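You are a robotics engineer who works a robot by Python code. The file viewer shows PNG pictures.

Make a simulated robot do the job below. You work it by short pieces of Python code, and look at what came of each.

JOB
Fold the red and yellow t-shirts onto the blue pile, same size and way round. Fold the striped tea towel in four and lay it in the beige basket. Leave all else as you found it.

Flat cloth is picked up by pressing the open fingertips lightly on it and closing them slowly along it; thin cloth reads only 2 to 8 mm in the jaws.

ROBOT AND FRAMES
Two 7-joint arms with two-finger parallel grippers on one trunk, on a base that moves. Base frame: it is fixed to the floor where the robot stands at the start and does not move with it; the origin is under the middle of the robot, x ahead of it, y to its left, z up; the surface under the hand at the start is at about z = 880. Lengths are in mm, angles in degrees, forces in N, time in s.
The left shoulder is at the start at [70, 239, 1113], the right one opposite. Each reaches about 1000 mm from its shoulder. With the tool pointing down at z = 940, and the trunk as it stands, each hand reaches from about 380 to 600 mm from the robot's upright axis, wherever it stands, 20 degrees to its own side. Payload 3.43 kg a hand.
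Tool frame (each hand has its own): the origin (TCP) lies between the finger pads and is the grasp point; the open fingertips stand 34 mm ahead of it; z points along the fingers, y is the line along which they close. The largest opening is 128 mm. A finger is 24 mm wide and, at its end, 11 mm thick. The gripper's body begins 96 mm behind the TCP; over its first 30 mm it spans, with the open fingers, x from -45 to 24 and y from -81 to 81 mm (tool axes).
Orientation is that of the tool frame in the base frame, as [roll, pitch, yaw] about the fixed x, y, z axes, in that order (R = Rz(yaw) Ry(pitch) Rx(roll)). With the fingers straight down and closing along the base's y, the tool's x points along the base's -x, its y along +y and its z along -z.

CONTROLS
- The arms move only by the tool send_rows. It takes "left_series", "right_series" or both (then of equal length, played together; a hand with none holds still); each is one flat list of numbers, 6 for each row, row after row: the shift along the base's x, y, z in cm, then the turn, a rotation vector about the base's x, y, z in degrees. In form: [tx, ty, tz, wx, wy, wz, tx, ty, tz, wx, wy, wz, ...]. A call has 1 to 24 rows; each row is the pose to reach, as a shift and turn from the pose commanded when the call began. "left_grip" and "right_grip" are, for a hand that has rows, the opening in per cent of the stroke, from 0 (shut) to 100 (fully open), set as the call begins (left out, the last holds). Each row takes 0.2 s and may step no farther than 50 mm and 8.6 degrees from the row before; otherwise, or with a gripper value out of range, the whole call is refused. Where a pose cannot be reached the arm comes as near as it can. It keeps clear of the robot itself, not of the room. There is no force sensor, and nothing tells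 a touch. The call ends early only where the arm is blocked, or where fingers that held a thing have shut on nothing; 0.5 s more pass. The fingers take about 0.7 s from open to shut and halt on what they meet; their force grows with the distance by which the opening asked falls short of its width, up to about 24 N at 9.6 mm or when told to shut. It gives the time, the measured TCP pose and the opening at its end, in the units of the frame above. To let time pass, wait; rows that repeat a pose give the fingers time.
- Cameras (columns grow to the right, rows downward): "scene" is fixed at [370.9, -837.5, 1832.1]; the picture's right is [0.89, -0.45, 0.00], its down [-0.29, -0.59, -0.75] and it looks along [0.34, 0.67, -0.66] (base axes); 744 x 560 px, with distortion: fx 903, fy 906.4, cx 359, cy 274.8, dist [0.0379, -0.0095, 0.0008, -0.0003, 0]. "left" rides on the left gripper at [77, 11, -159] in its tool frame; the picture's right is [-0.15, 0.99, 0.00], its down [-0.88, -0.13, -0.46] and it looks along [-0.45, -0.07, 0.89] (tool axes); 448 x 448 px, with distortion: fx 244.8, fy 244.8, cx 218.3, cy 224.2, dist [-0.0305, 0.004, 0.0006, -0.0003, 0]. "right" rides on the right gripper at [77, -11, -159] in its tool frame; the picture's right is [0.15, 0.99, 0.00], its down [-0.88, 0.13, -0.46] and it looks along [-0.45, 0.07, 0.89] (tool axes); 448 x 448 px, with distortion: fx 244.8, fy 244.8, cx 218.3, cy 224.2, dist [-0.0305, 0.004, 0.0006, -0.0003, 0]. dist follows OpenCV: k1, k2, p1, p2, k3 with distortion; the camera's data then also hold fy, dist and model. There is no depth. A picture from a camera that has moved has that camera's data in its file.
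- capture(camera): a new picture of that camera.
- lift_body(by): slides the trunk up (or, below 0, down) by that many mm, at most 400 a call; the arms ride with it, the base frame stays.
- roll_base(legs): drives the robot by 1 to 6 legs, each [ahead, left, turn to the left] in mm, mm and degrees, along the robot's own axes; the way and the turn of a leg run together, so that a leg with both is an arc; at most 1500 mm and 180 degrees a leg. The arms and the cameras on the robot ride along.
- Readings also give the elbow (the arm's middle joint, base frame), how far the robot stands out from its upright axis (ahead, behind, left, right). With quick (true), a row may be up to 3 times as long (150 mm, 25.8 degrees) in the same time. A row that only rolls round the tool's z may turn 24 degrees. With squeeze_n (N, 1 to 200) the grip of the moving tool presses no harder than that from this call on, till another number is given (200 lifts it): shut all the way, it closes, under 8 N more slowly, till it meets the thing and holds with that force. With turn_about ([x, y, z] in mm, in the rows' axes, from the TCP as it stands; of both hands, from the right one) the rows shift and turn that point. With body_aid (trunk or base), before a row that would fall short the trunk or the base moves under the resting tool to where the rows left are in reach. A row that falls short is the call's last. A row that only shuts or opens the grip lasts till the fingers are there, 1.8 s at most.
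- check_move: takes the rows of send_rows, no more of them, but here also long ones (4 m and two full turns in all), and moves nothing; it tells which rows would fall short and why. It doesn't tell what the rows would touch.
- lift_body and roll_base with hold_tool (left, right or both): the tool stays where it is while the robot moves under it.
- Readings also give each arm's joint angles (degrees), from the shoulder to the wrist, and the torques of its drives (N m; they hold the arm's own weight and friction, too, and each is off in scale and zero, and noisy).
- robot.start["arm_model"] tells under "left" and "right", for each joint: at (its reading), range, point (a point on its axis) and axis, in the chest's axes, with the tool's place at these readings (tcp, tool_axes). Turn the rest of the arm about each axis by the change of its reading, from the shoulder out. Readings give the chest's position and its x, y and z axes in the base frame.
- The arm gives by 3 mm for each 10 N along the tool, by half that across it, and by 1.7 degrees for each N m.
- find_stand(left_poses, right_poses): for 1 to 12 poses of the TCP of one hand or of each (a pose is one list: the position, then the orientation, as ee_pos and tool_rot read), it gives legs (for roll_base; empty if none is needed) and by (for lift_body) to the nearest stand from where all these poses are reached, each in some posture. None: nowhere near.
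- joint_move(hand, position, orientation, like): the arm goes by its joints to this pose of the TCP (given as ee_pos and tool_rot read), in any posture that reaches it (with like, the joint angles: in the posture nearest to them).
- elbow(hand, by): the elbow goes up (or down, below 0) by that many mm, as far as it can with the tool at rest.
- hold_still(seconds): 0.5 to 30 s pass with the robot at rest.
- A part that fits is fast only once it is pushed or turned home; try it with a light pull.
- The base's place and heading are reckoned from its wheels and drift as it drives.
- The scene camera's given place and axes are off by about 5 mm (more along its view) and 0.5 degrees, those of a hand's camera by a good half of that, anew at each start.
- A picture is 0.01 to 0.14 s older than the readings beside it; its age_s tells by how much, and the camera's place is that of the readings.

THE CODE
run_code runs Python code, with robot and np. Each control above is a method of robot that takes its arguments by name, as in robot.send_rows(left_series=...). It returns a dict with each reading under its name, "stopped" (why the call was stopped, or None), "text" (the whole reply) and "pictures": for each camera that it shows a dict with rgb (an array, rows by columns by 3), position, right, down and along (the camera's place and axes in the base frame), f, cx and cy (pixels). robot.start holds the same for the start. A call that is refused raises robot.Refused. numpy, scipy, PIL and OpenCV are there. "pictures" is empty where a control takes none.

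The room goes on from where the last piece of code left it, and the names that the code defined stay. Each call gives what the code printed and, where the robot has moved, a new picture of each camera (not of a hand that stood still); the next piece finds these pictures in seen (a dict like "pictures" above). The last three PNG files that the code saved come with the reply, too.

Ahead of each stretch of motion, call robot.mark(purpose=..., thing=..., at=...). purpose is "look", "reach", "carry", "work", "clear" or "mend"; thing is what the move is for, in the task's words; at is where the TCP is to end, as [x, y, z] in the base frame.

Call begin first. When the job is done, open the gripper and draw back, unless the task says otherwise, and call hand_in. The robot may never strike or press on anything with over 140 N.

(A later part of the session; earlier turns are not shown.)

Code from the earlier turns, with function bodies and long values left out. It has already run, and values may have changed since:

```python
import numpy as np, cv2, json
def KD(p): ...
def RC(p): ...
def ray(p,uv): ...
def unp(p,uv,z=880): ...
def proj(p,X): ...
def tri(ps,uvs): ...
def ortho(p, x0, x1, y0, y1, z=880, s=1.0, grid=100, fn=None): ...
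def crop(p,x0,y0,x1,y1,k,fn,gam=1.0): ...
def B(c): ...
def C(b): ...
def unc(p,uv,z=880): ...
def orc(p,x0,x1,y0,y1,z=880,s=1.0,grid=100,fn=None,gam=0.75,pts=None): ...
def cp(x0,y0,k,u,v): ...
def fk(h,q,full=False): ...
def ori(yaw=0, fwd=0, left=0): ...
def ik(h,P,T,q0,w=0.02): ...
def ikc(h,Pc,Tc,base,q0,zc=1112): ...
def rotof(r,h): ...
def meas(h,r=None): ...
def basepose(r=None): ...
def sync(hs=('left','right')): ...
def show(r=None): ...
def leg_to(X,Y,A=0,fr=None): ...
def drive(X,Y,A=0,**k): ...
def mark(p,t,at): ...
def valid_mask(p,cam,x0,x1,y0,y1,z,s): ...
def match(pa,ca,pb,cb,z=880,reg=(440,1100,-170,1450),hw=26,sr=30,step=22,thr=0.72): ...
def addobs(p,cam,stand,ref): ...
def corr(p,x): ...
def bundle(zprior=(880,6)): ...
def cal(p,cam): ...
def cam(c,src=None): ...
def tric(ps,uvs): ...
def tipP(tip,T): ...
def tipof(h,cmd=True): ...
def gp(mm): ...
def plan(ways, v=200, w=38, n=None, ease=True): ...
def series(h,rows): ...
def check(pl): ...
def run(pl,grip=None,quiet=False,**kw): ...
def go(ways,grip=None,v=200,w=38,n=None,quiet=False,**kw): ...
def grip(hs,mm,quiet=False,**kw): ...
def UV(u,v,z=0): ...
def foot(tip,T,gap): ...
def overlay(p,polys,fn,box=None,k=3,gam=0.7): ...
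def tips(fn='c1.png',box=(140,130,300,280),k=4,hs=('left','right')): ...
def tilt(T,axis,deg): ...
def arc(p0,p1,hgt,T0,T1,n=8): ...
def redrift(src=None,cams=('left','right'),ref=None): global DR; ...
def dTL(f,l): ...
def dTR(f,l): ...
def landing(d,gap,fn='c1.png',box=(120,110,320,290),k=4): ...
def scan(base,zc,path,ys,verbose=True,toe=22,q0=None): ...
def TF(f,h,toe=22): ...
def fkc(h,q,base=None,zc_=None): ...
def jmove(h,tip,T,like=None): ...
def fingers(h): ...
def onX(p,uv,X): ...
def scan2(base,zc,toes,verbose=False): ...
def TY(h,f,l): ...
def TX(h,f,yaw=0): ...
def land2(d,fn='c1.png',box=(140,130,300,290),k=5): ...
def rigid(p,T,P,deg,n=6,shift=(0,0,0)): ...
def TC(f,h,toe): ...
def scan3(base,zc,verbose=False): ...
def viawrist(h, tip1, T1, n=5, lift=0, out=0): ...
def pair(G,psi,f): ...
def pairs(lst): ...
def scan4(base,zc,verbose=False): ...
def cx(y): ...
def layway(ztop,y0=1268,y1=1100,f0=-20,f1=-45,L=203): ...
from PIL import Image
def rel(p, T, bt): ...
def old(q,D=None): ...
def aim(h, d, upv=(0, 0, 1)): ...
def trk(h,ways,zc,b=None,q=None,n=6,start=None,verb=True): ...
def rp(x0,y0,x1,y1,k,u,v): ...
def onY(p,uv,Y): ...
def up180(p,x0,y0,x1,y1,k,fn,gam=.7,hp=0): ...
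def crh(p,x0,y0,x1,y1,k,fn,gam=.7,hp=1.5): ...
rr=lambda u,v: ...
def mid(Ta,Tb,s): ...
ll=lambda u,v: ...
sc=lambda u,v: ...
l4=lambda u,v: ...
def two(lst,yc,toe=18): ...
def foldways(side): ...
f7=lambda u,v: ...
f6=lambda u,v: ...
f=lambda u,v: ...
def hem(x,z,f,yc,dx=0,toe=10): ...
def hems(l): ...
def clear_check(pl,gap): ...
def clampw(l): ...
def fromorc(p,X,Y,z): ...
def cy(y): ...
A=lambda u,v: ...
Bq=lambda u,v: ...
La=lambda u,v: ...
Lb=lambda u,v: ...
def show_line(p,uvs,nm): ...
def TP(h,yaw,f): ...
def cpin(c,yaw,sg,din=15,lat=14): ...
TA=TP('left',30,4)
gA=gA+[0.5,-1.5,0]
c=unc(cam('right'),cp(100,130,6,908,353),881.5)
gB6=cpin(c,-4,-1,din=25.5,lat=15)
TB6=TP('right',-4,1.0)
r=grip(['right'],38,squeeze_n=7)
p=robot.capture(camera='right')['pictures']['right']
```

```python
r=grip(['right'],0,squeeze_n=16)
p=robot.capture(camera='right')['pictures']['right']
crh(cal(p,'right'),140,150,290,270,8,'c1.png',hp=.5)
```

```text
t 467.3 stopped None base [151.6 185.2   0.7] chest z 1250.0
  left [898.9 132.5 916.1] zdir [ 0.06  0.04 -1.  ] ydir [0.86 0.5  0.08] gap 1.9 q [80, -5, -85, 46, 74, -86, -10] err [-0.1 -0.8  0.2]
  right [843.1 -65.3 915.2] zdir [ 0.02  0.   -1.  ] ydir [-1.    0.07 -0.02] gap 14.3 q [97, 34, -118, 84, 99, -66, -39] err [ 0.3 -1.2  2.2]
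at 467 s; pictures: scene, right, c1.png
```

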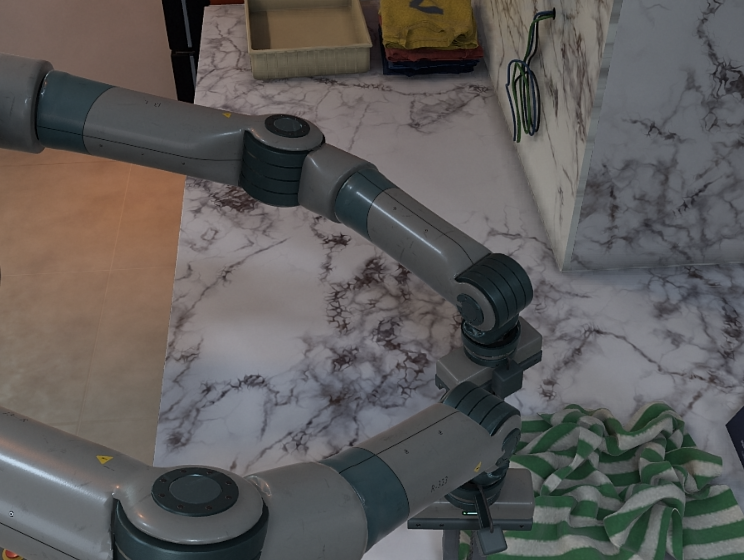

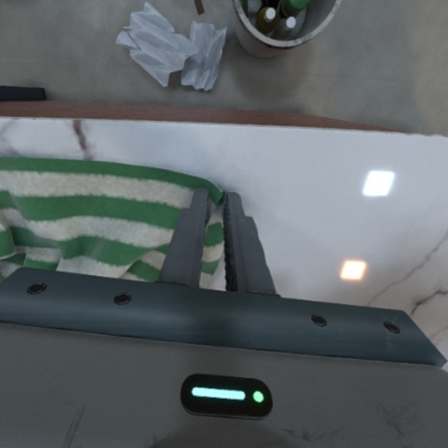

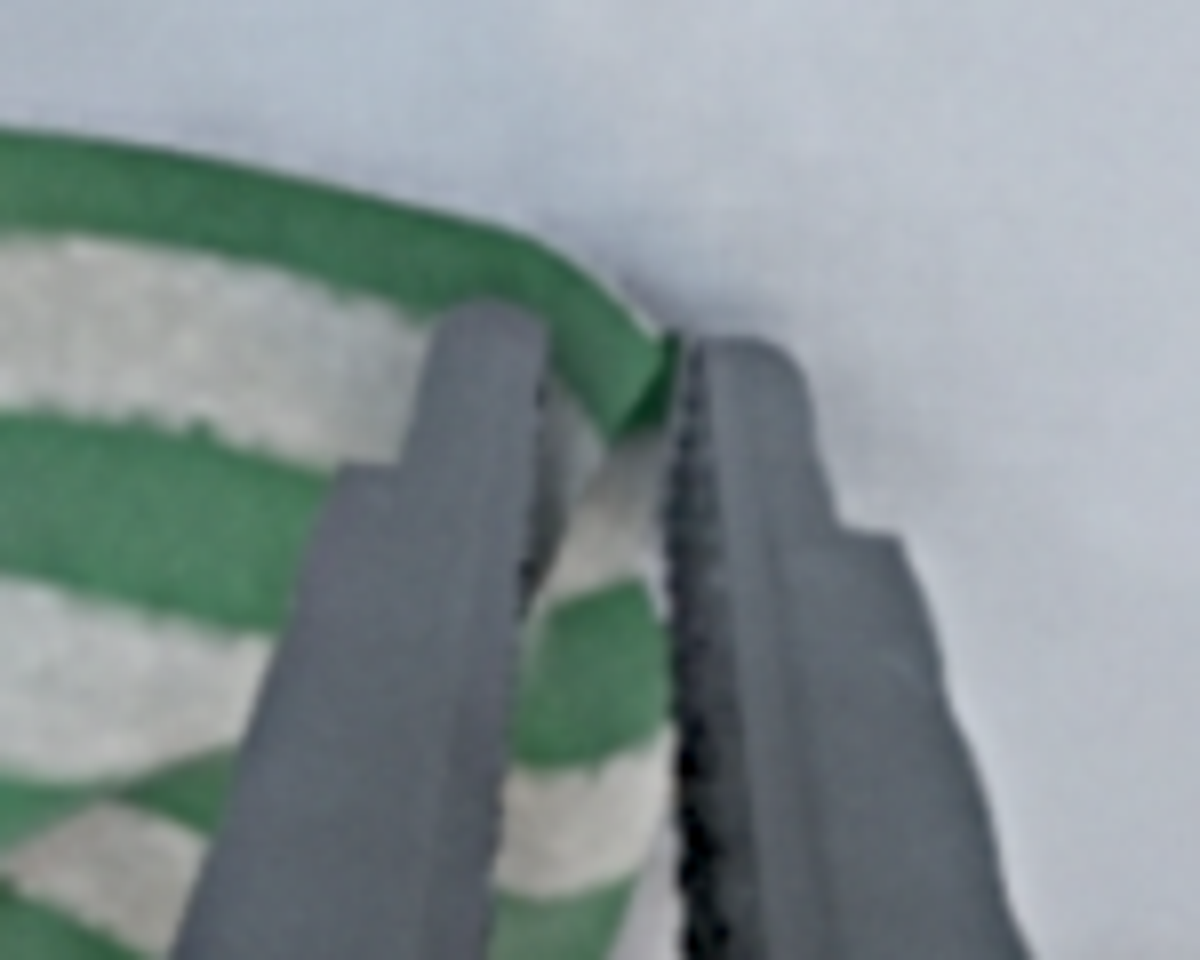

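```python
mark('work','striped tea towel',[850,190,1500])
r=go({'left':[(gA+[0,0,1],TA),(gA+[-4,0,22],TA)],'right':[(gB6+[0,0,3],TB6),(gB6+[0,0,24],TB6)]},n=6,grip=0,squeeze_n=200)
```

```text
t 468.9 stopped None base [151.6 185.2   0.7] chest z 1249.6
  left [895.1 132.7 937.6] zdir [ 0.06  0.03 -1.  ] ydir [0.86 0.5  0.07] gap 1.9 q [82, -3, -86, 50, 77, -87, -8] err [ 0.2 -0.6 -0.3]
  right [843.6 -65.1 937.5] zdir [ 0.02  0.   -1.  ] ydir [-1.    0.07 -0.02] gap 3.6 q [99, 35, -118, 84, 100, -68, -39] err [ 0.8 -1.   0.5]
at 469 s; pictures: scene, right, left
```

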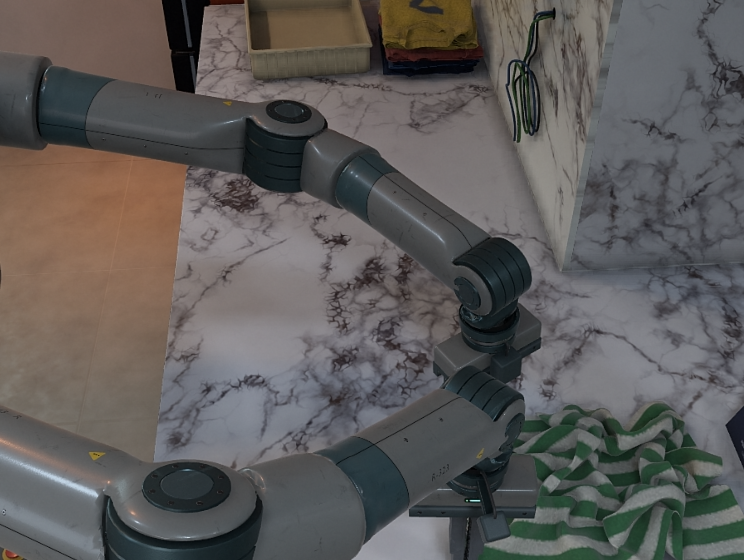

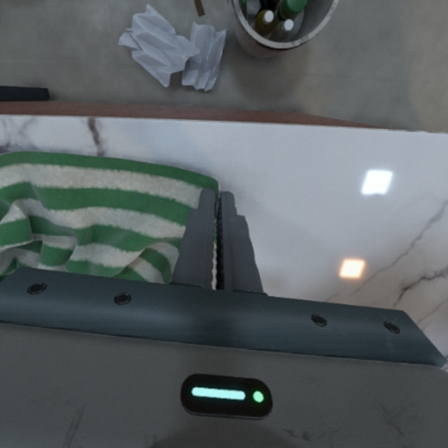

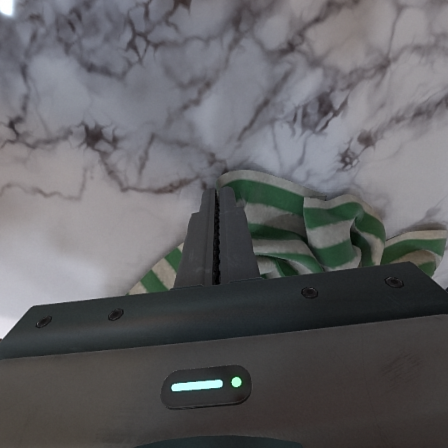

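```python
tips(box=(140,130,300,290),k=5)
```

```text
at 469 s; pictures: c1.png
```

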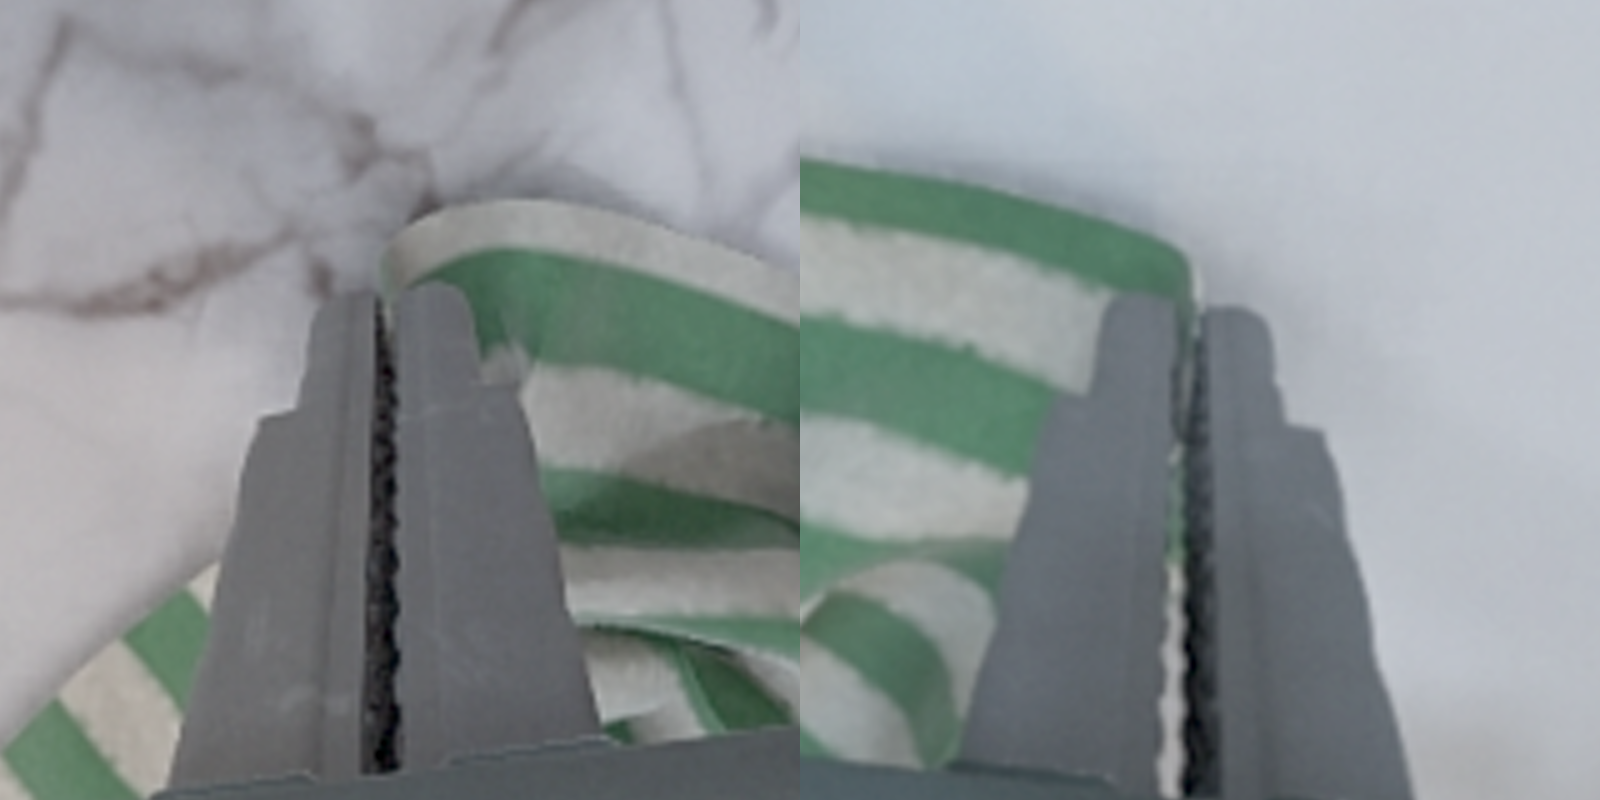

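```python
def tw(x,z,f,hw,yc=190,toe=10,dz=0,dx=0):
    return {'left':(np.array([x+dx/2,yc+hw,z+dz/2]),TF(f,'left',toe)),'right':(np.array([x-dx/2,yc-hw,z-dz/2]),TF(f,'right',toe))}
def tws(lst):
    ps=[tw(*a) for a in lst]; return {h:[p[h] for p in ps] for h in ('left','right')}
w=tws([(835,980,14,125,85,5),(790,1110,32,140,150,8),(770,1240,48,145,190,10)])
pl=plan(w,v=170,w=30); t=check(pl)['text']; print(len(pl['left']))
if 'every row' in t: r=run(pl)
```

```text
every row is in reach
15
t 473.1 stopped None base [151.6 185.2   0.7] chest z 1250.1
  left [ 745.   340.2 1262.1] zdir [ 0.73 -0.17 -0.66] ydir [0.67 0.   0.74] gap 1.9 q [102, 44, -72, 130, 67, -89, -10] err [-0.1 -0.7 -0.3]
  right [ 745.4   37.5 1262.7] zdir [ 0.73  0.17 -0.66] ydir [-0.67  0.   -0.74] gap 3.6 q [129, 45, -106, 131, 70, -68, 0] err [ 0.3 -1.6  0.3]
at 473 s; pictures: scene, right, left
```

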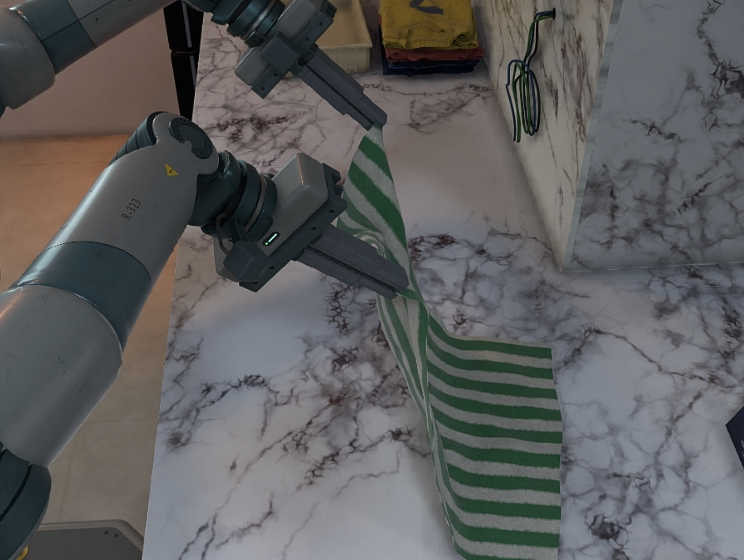

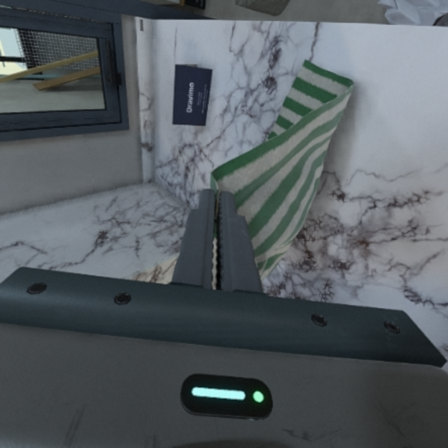

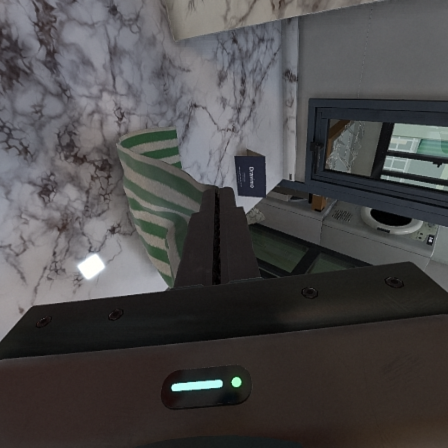

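```python
H16={k:seen[k] for k in seen}
ims=[orc(cam(c),700,1050,-130,380,z=881.5,s=1.6,grid=50) for c in ('scene','right')]
Image.fromarray(np.hstack(ims)).save('c1.png')
crh(cam('scene'),320,110,580,560,2.6,'c2.png',hp=.5)
orc(cam('left'),700,1050,-130,380,z=881.5,s=1.6,grid=50,fn='c3.png')
```

```text
at 473 s; pictures: c1.png, c2.png, c3.png
```

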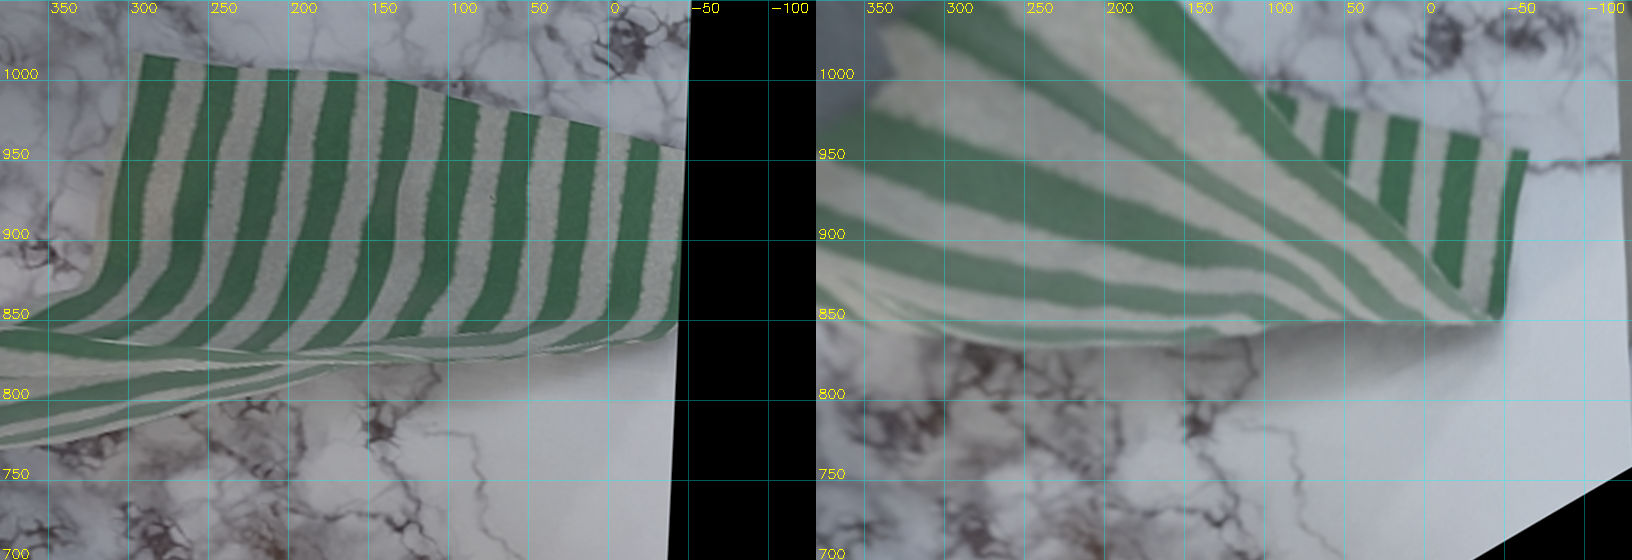

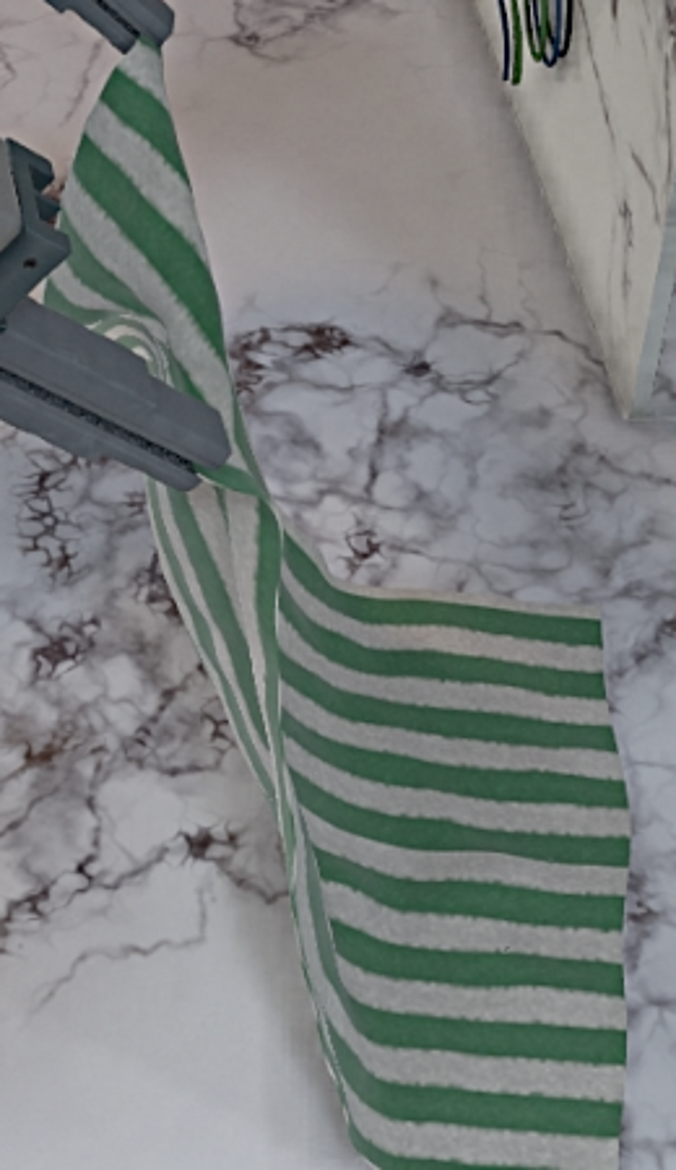

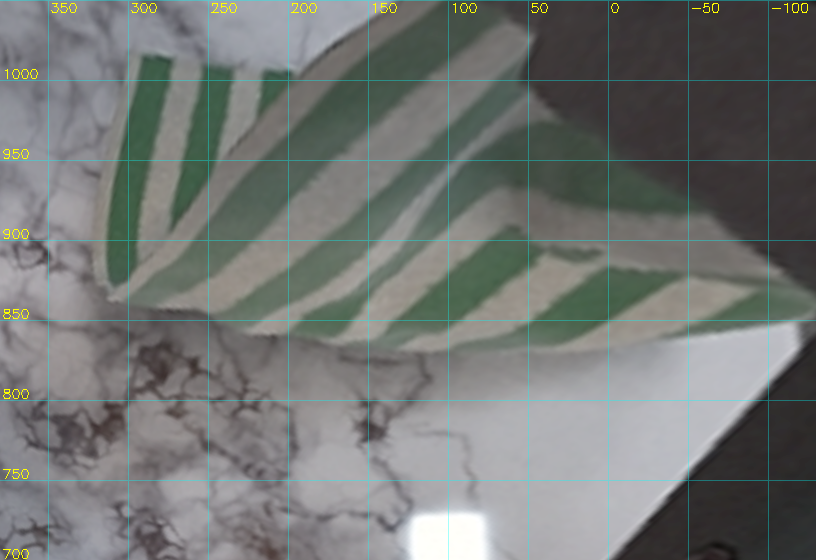

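```python
def ways_fold(xf=885,toe=10,fn_=12,fe=-20):
    # (x,z,f,hw,yc,toe,dz,dx)
    return [(700,1235,34,169,190,toe,36,-8),(xf-235,1190,24,169,190,toe,36,-10),(xf-295,1120,fn_,169,190,toe,35,-12),
            (xf-250,1105,4,168,190,toe,36,5),(xf-150,1050,-8,168,190,toe,25,26),(xf-75,975,-15,168,190,toe,12,35),(xf-36,903,fe,168,190,toe,0,38)]
for toe in (10,22):
    w=tws(ways_fold(toe=toe))
    for h in w:
        q,e=trk(h,w[h],1250); print('worst',round(e,1))
```

```text
left [ 696.  359. 1253.] [107.  47. -68. 129.  89. -94. -11.] 0.0 0.0 elbow [ 514.  721. 1355.]
left [ 645.  359. 1208.] [105.  48. -69. 133.  97. -95.  -6.] 0.0 0.0 elbow [ 513.  726. 1344.]
left [ 584.  359. 1138.] [100.  49. -71. 138. 102. -92.  -0.] 0.0 0.0 elbow [ 513.  733. 1314.]
left [ 638.  358. 1123.] [ 96.  46. -74. 124. 104. -94. -11.] 0.0 0.0 elbow [ 532.  718. 1295.]
left [ 748.  358. 1062.] [ 90.  37. -79.  95. 103. -97. -30.] 0.0 0.0 elbow [ 578.  663. 1258.]
left [828. 358. 981.] [ 85.  26. -82.  66. 101. -98. -48.] 0.0 0.0 elbow [ 615.  592. 1221.]
left [868. 358. 903.] [ 81.  14. -85.  37.  99. -99. -65.] 0.0 0.0 elbow [ 637.  503. 1187.]
worst 0.0
right [ 704.   21. 1217.] [ 131.   49. -105.  132.   89.  -70.   -7.] 0.0 0.0 elbow [ 464. -351. 1447.]
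right [ 655.   21. 1172.] [ 129.   49. -106.  135.   96.  -71.   -6.] 0.0 0.0 elbow [ 468. -354. 1438.]
right [ 596.   21. 1102.] [ 124.   50. -108.  140.   99.  -69.   -3.] 0.0 0.0 elbow [ 483. -355. 1413.]
right [ 632.   22. 1087.] [ 120.   47. -109.  128.  106.  -70.  -13.] 0.0 0.0 elbow [ 506. -342. 1398.]
right [ 722.   22. 1038.] [ 109.   39. -110.  102.  115.  -75.  -32.] 0.0 0.0 elbow [ 564. -295. 1355.]
right [792.  22. 969.] [  99.   30. -111.   78.  119.  -80.  -47.] 0.0 0.0 elbow [ 609. -238. 1300.]
right [830.  22. 903.] [  90.   22. -111.   58.  121.  -85.  -58.] 0.0 0.0 elbow [ 635. -181. 1244.]
worst 0.0
left [ 696.  359. 1253.] [101.  54. -64. 129.  92. -83. -19.] 0.0 0.0 elbow [ 483.  759. 1320.]
left [ 645.  359. 1208.] [100.  56. -65. 133.  99. -84. -14.] 0.0 0.0 elbow [ 475.  766. 1310.]
left [ 584.  359. 1138.] [ 95.  58. -68. 139. 103. -82.  -9.] 0.0 0.0 elbow [ 466.  777. 1283.]
left [ 638.  358. 1123.] [ 92.  53. -71. 125. 106. -84. -18.] 0.0 0.0 elbow [ 494.  756. 1270.]
left [ 748.  358. 1062.] [ 86.  42. -75.  95. 108. -90. -35.] 0.0 0.0 elbow [ 553.  697. 1238.]
left [828. 358. 981.] [ 82.  31. -78.  67. 107. -93. -51.] 0.0 0.0 elbow [ 598.  624. 1203.]
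left [868. 358. 903.] [ 78.  19. -81.  39. 106. -96. -67.] 0.0 0.0 elbow [ 627.  539. 1173.]
worst 0.0
right [ 704.   21. 1217.] [ 128.   57. -103.  132.   91.  -60.  -17.] 0.0 0.0 elbow [ 438. -393. 1403.]
right [ 655.   21. 1172.] [ 126.   58. -105.  135.   97.  -62.  -15.] 0.0 0.0 elbow [ 437. -398. 1394.]
right [ 596.   21. 1102.] [ 121.   59. -108.  140.  100.  -60.  -12.] 0.0 0.0 elbow [ 444. -402. 1371.]
right [ 632.   22. 1087.] [ 117.   55. -109.  128.  109.  -62.  -22.] 0.0 0.0 elbow [ 473. -385. 1364.]
right [ 722.   22. 1038.] [ 106.   46. -109.  103.  120.  -68.  -39.] 0.0 0.0 elbow [ 539. -334. 1332.]
right [792.  22. 969.] [  96.   36. -108.   79.  125.  -74.  -52.] 0.0 0.0 elbow [ 591. -275. 1283.]
right [830.  22. 903.] [  88.   27. -108.   59.  128.  -80.  -62.] 0.0 0.0 elbow [ 621. -218. 1230.]
worst 0.0
at 473 s; pictures: none, as the robot has not moved
```

```python
w=tws([(735,1240,42,168,170,12,36,-4),(690,1232,33,170,162,12,38,-8),(650,1200,25,170,160,12,38,-10)])
pl=plan(w,v=90,w=22); t=check(pl)['text']; print(len(pl['left']))
if 'every row' in t: r=run(pl)
```

```text
every row is in reach
9
t 476.0 stopped None base [151.6 185.2   0.7] chest z 1249.7
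  left [ 630.1  335.6 1249.4] zdir [ 0.42 -0.21 -0.89] ydir [ 0.9  -0.    0.43] gap 1.9 q [107, 45, -68, 133, 97, -94, -2] err [-0.8 -1.5  0.3]
  right [ 640.3  -18.9 1211.5] zdir [ 0.42  0.21 -0.88] ydir [-0.9  -0.   -0.43] gap 3.6 q [132, 56, -106, 136, 97, -70, -12] err [-0.6 -1.8  0.4]
at 476 s; pictures: scene, right, left
```

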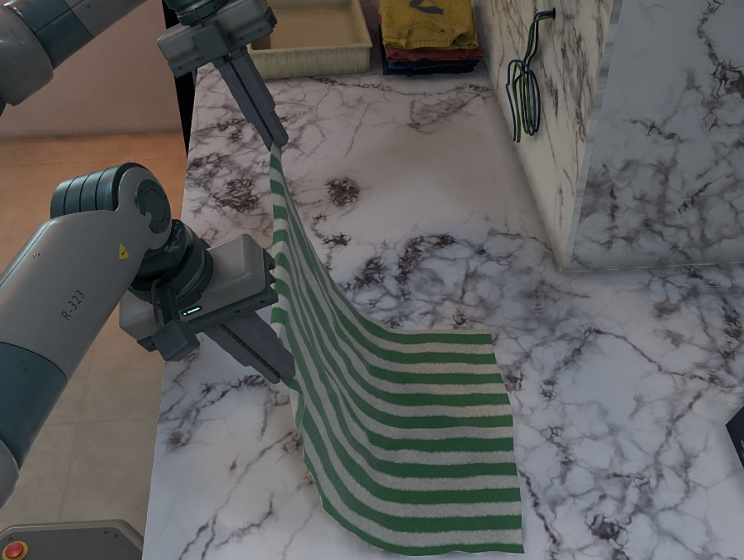

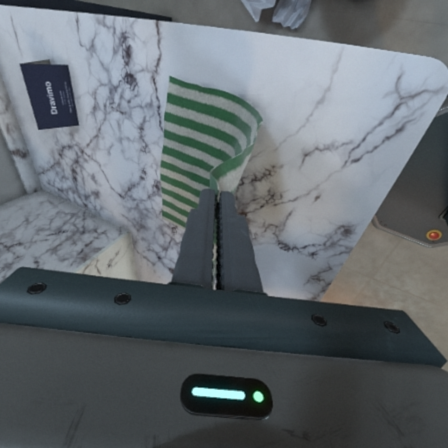

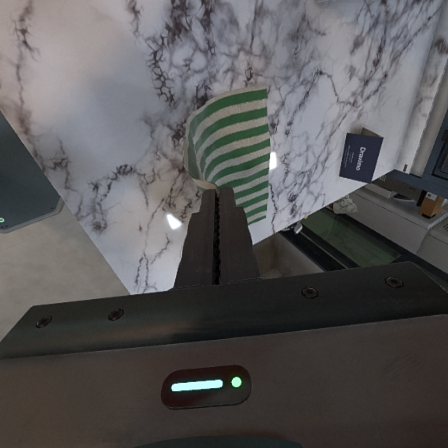

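```python
ims=[orc(cam(c),600,1000,-100,400,z=881.5,s=1.5,grid=50) for c in ('scene','right','left')]
Image.fromarray(np.hstack(ims[:2])).save('c1.png'); Image.fromarray(ims[2]).save('c2.png')
```

```text
at 476 s; pictures: c1.png, c2.png
```

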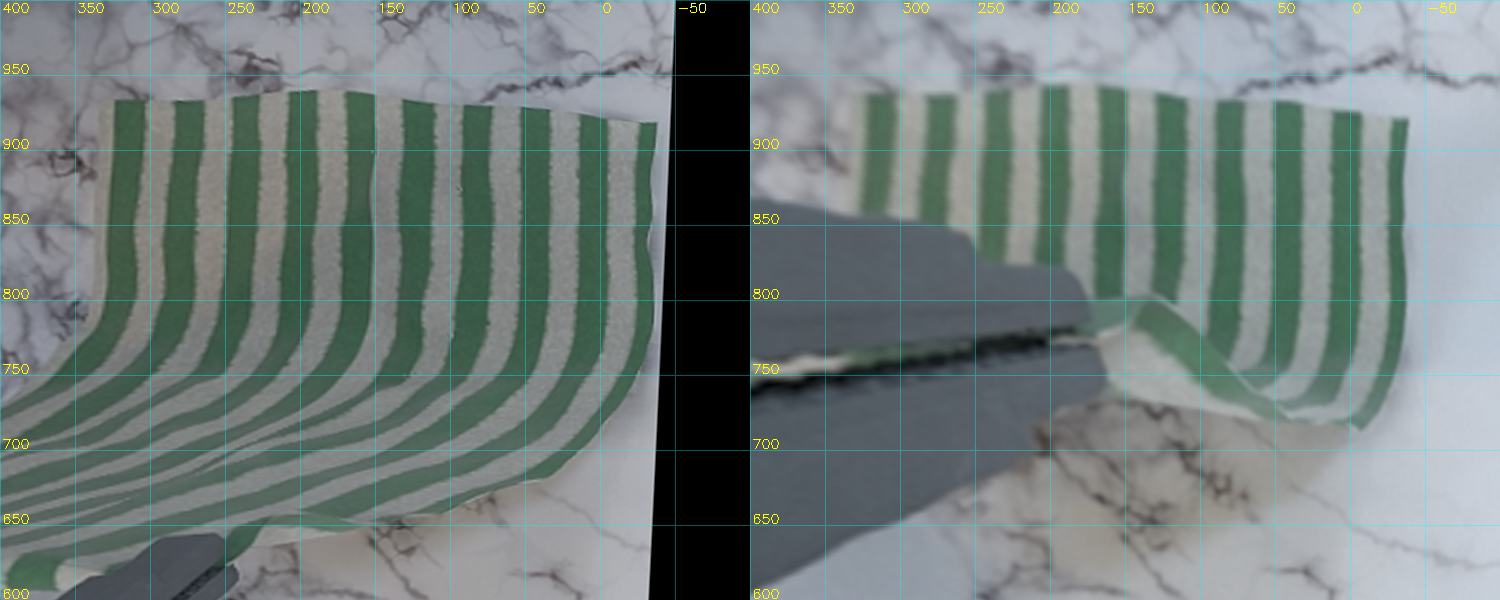

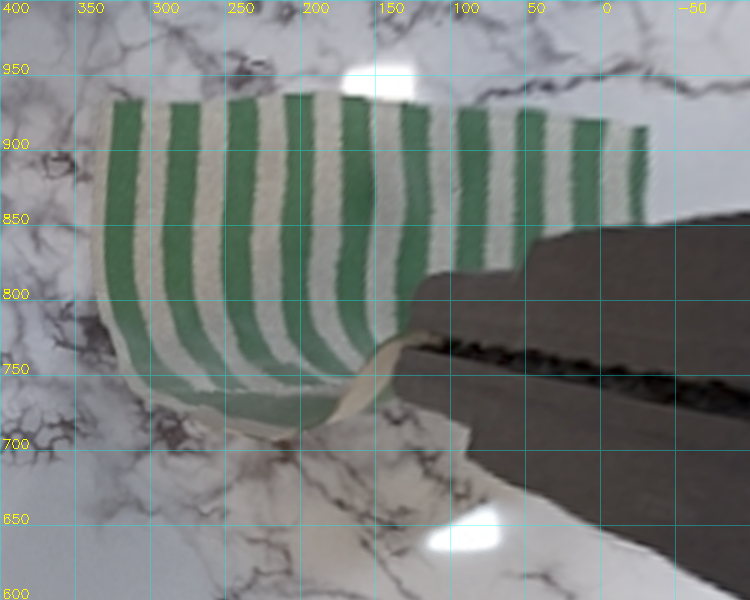

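```python
lst=[(618,1196,17,170,158,14,38,-10),(592,1150,12,170,156,14,38,-10),(590,1112,8,169,155,14,38,-8),(640,1088,2,168,154,13,34,6),(725,1036,-7,168,153,12,22,20),(790,978,-14,168,152,12,12,30)]
w=tws(lst)
for h in w:
    q,e=trk(h,w[h],1250,verb=False); print('worst',round(e,1))
pl=plan(w,v=100,w=22); t=check(pl)['text']; print(len(pl['left']))
mark('work','striped tea towel',[860,152,903])
if 'every row' in t: r=run(pl)
```

```text
worst 0.0
worst 0.0
every row is in reach
20
t 481.4 stopped None base [151.6 185.2   0.7] chest z 1249.7
  left [ 812.5  325.5 1016. ] zdir [-0.23 -0.21 -0.95] ydir [ 0.97 -0.   -0.24] gap 1.9 q [85, 28, -82, 76, 102, -94, -40] err [-0.5 -1.5 -0.3]
  right [ 782.1  -24.2 1004.3] zdir [-0.23  0.21 -0.95] ydir [-0.97 -0.    0.24] gap 3.6 q [102, 37, -113, 86, 120, -76, -48] err [-0.9 -1.1  0. ]
at 481 s; pictures: scene, right, left
```

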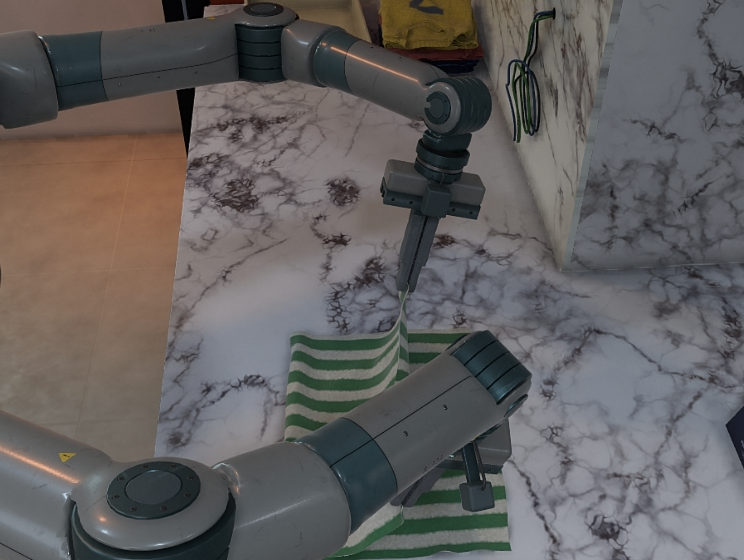

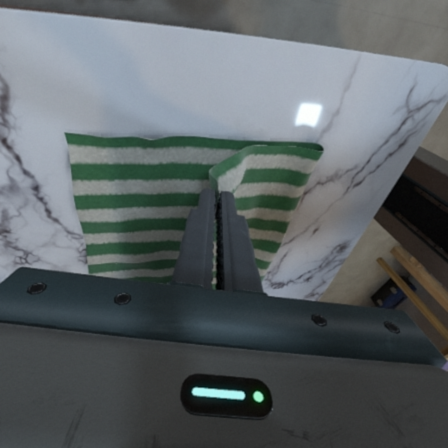

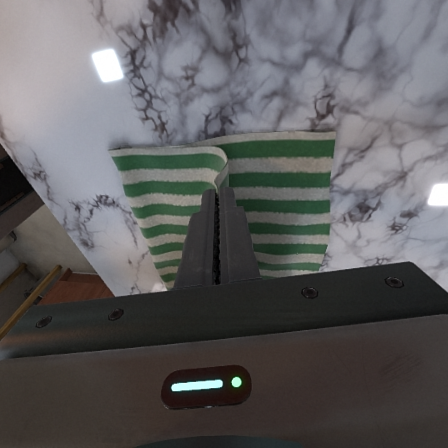

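```python
H17={k:seen[k] for k in seen}
ims=[orc(cam(c),580,960,-100,400,z=882,s=1.6,grid=50) for c in ('left','right')]
Image.fromarray(np.hstack(ims)).save('c1.png')
tips('c2.png',box=(160,120,290,240),k=6)
for c,uvs in (('left',[(336,131.5),(109,150)]),('right',[(64.5,133),(324,147)])):
    print(c,[unc(cam(c),uv,z).round(1) for uv,z in zip(uvs,(881.5,886))])
```

```text
left [array([906.6, 334.7, 881.5]), array([637.7, 333.5, 886. ])]
right [array([906.2, -34.5, 881.5]), array([625. , -39.8, 886. ])]
at 481 s; pictures: c1.png, c2.png
```

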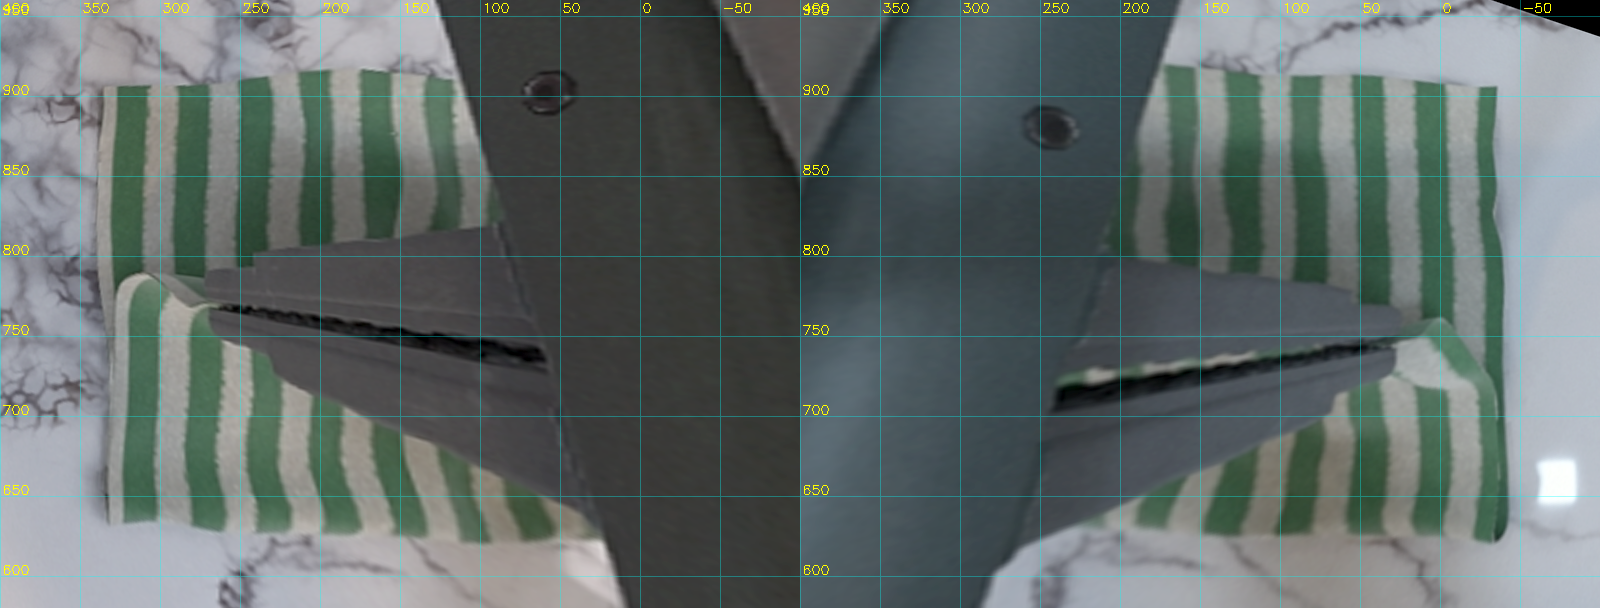

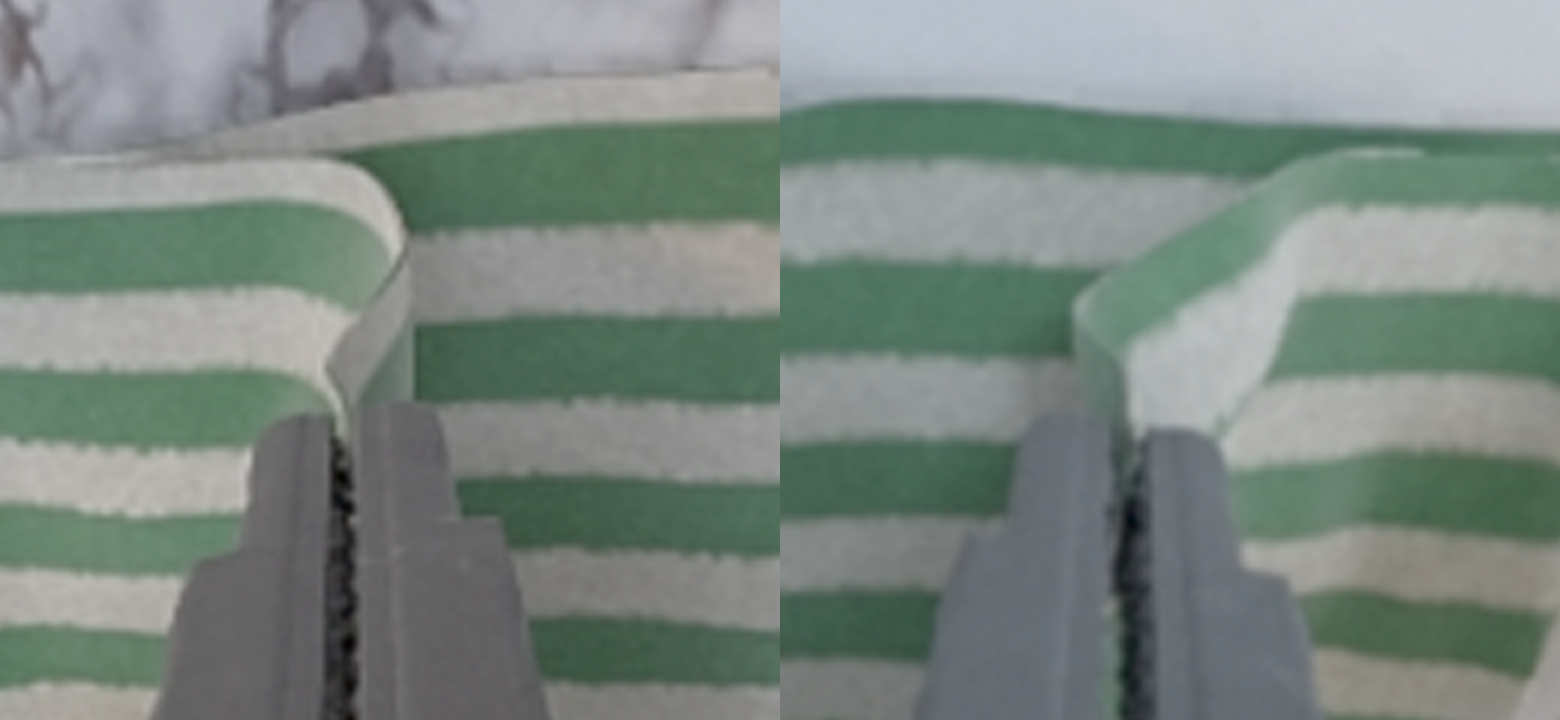

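```python
eL=np.array([883,321,897.]); eR=np.array([847,-18.5,898.])
w={'left':[(np.array([850,320.5,938.]),TF(-16,'left',8)),(eL,TF(-17,'left',4))],'right':[(np.array([815,-17.5,934.]),TF(-19,'right',8)),(eR,TF(-24,'right',4))]}
pl=plan(w,v=80,w=22); t=check(pl)['text']; print(len(pl['left']))
if 'every row' in t: r=run(pl)
```

```text
every row is in reach
8
t 483.8 stopped None base [151.6 185.2   0.7] chest z 1249.9
  left [894.1 322.1 929.5] zdir [-0.29 -0.07 -0.95] ydir [ 0.96  0.   -0.29] gap 1.9 q [82, 9, -87, 37, 95, -98, -62] err [ 1.2 -1.3  0.1]
  right [860.8 -22.2 929.4] zdir [-0.4   0.07 -0.91] ydir [-0.91 -0.    0.4 ] gap 3.6 q [90, 17, -116, 45, 122, -92, -66] err [ 0.  -1.3  0.4]
at 484 s; pictures: scene, right, left
```

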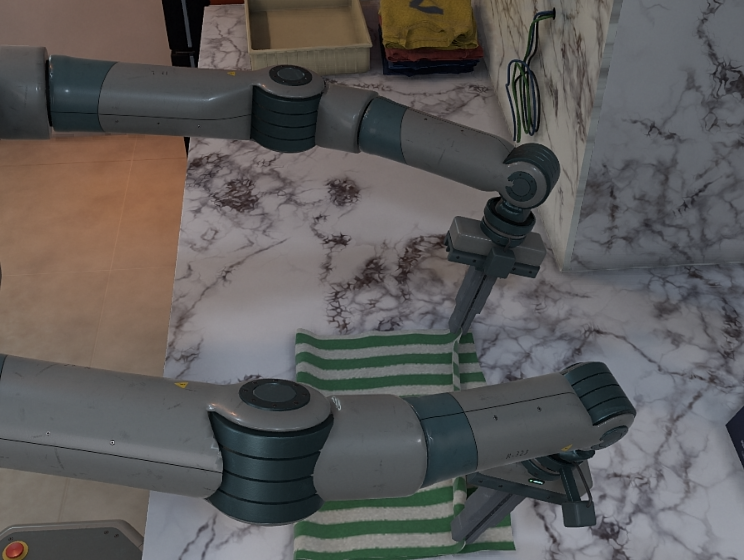

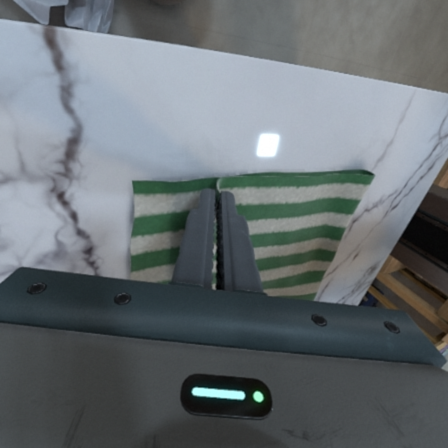

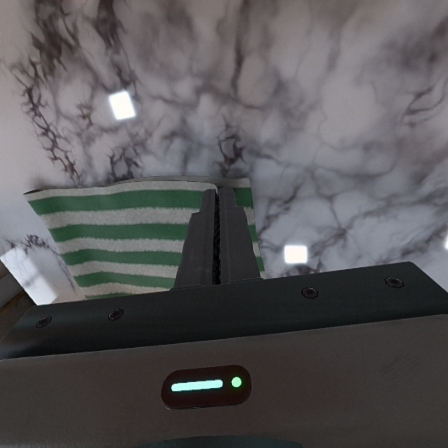

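```python
ims=[orc(cam(c),580,960,-100,400,z=883,s=1.6,grid=50) for c in ('left','right')]
Image.fromarray(np.hstack(ims)).save('c1.png')
tips('c2.png',box=(130,130,310,260),k=5)
```

```text
at 484 s; pictures: c1.png, c2.png
```

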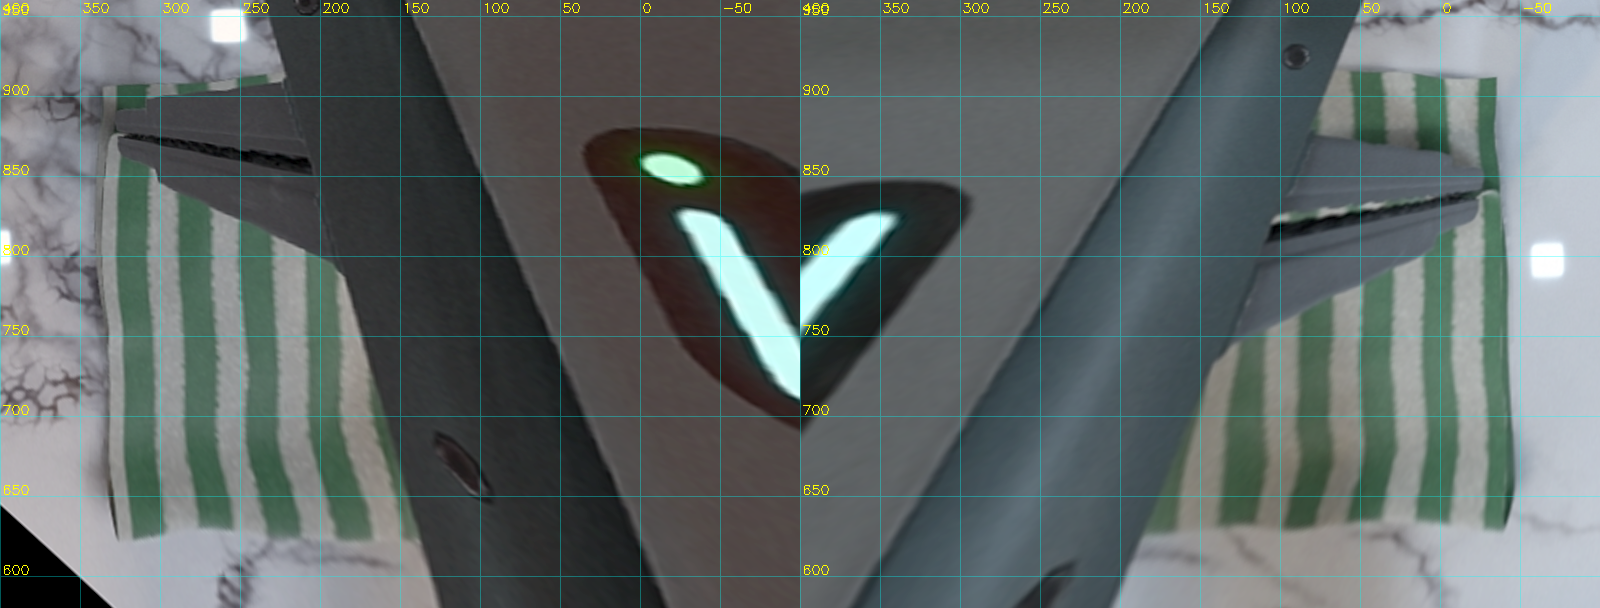

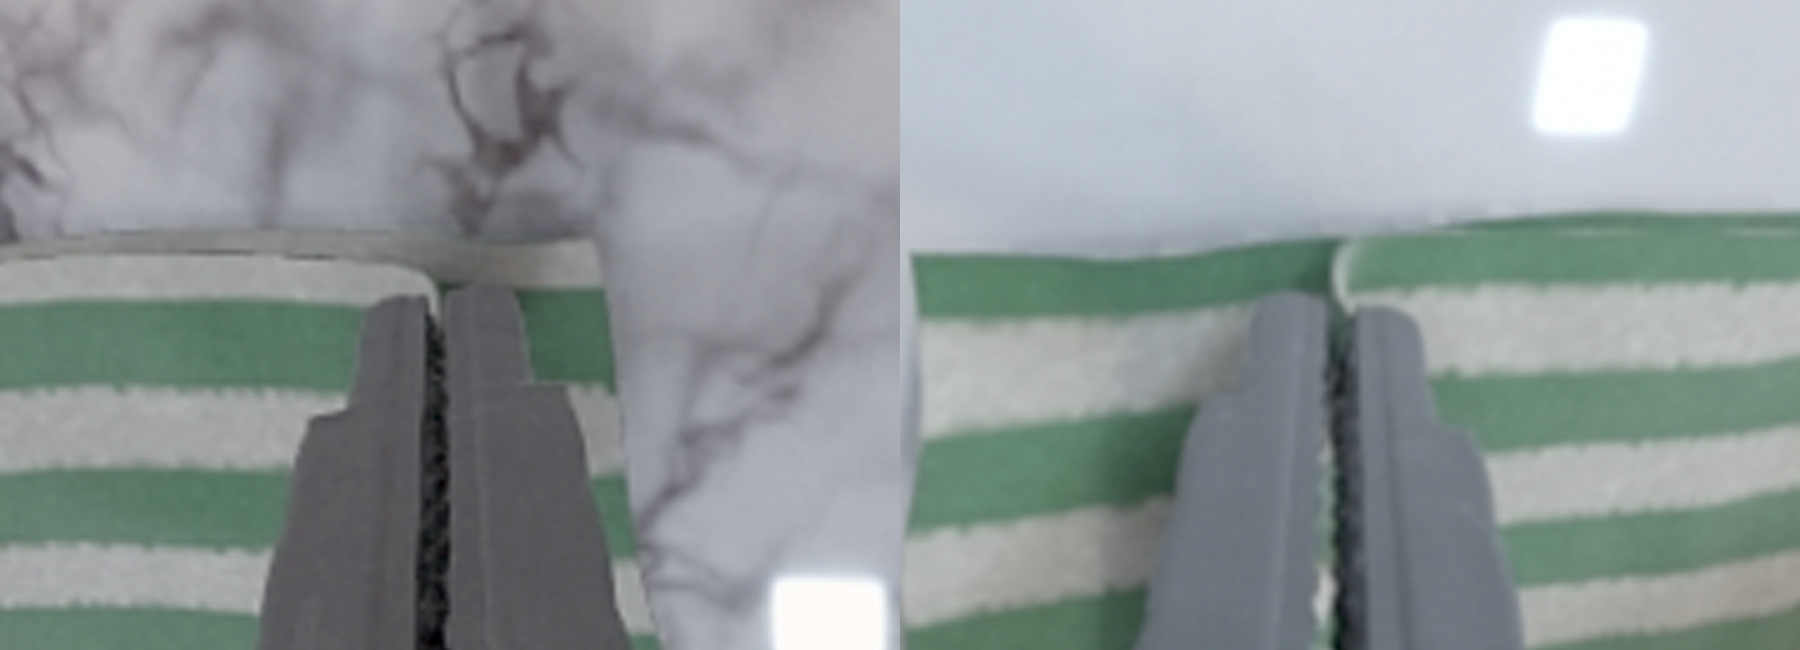

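```python
mark('clear','striped tea towel',[915,321,950])
r=grip(['left','right'],30,quiet=True)
w={'left':[(eL+[18,0,5],TF(-11,'left',4)),(eL+[32,0,30],TF(-5,'left',4)),(eL+[32,0,62],TF(0,'left',4))],'right':[(eR+[22,0,8],TF(-17,'right',4)),(eR+[46,0,30],TF(-8,'right',4)),(eR+[52,0,62],TF(0,'right',4))]}
r=go(w,v=70,w=22)
```

```text
t 488.2 stopped None base [151.6 185.2   0.7] chest z 1249.7
  left [914.8 322.5 993.2] zdir [-0.   -0.07 -1.  ] ydir [ 1. -0. -0.] gap 29.9 q [87, 19, -87, 61, 90, -88, -49] err [-0.2 -0.9  0.3]
  right [899.2 -22.7 993.8] zdir [-0.    0.07 -1.  ] ydir [-1. -0.  0.] gap 29.6 q [102, 27, -117, 69, 111, -72, -53] err [ 0.2 -1.8 -0.1]
at 488 s; pictures: scene, right, left
```

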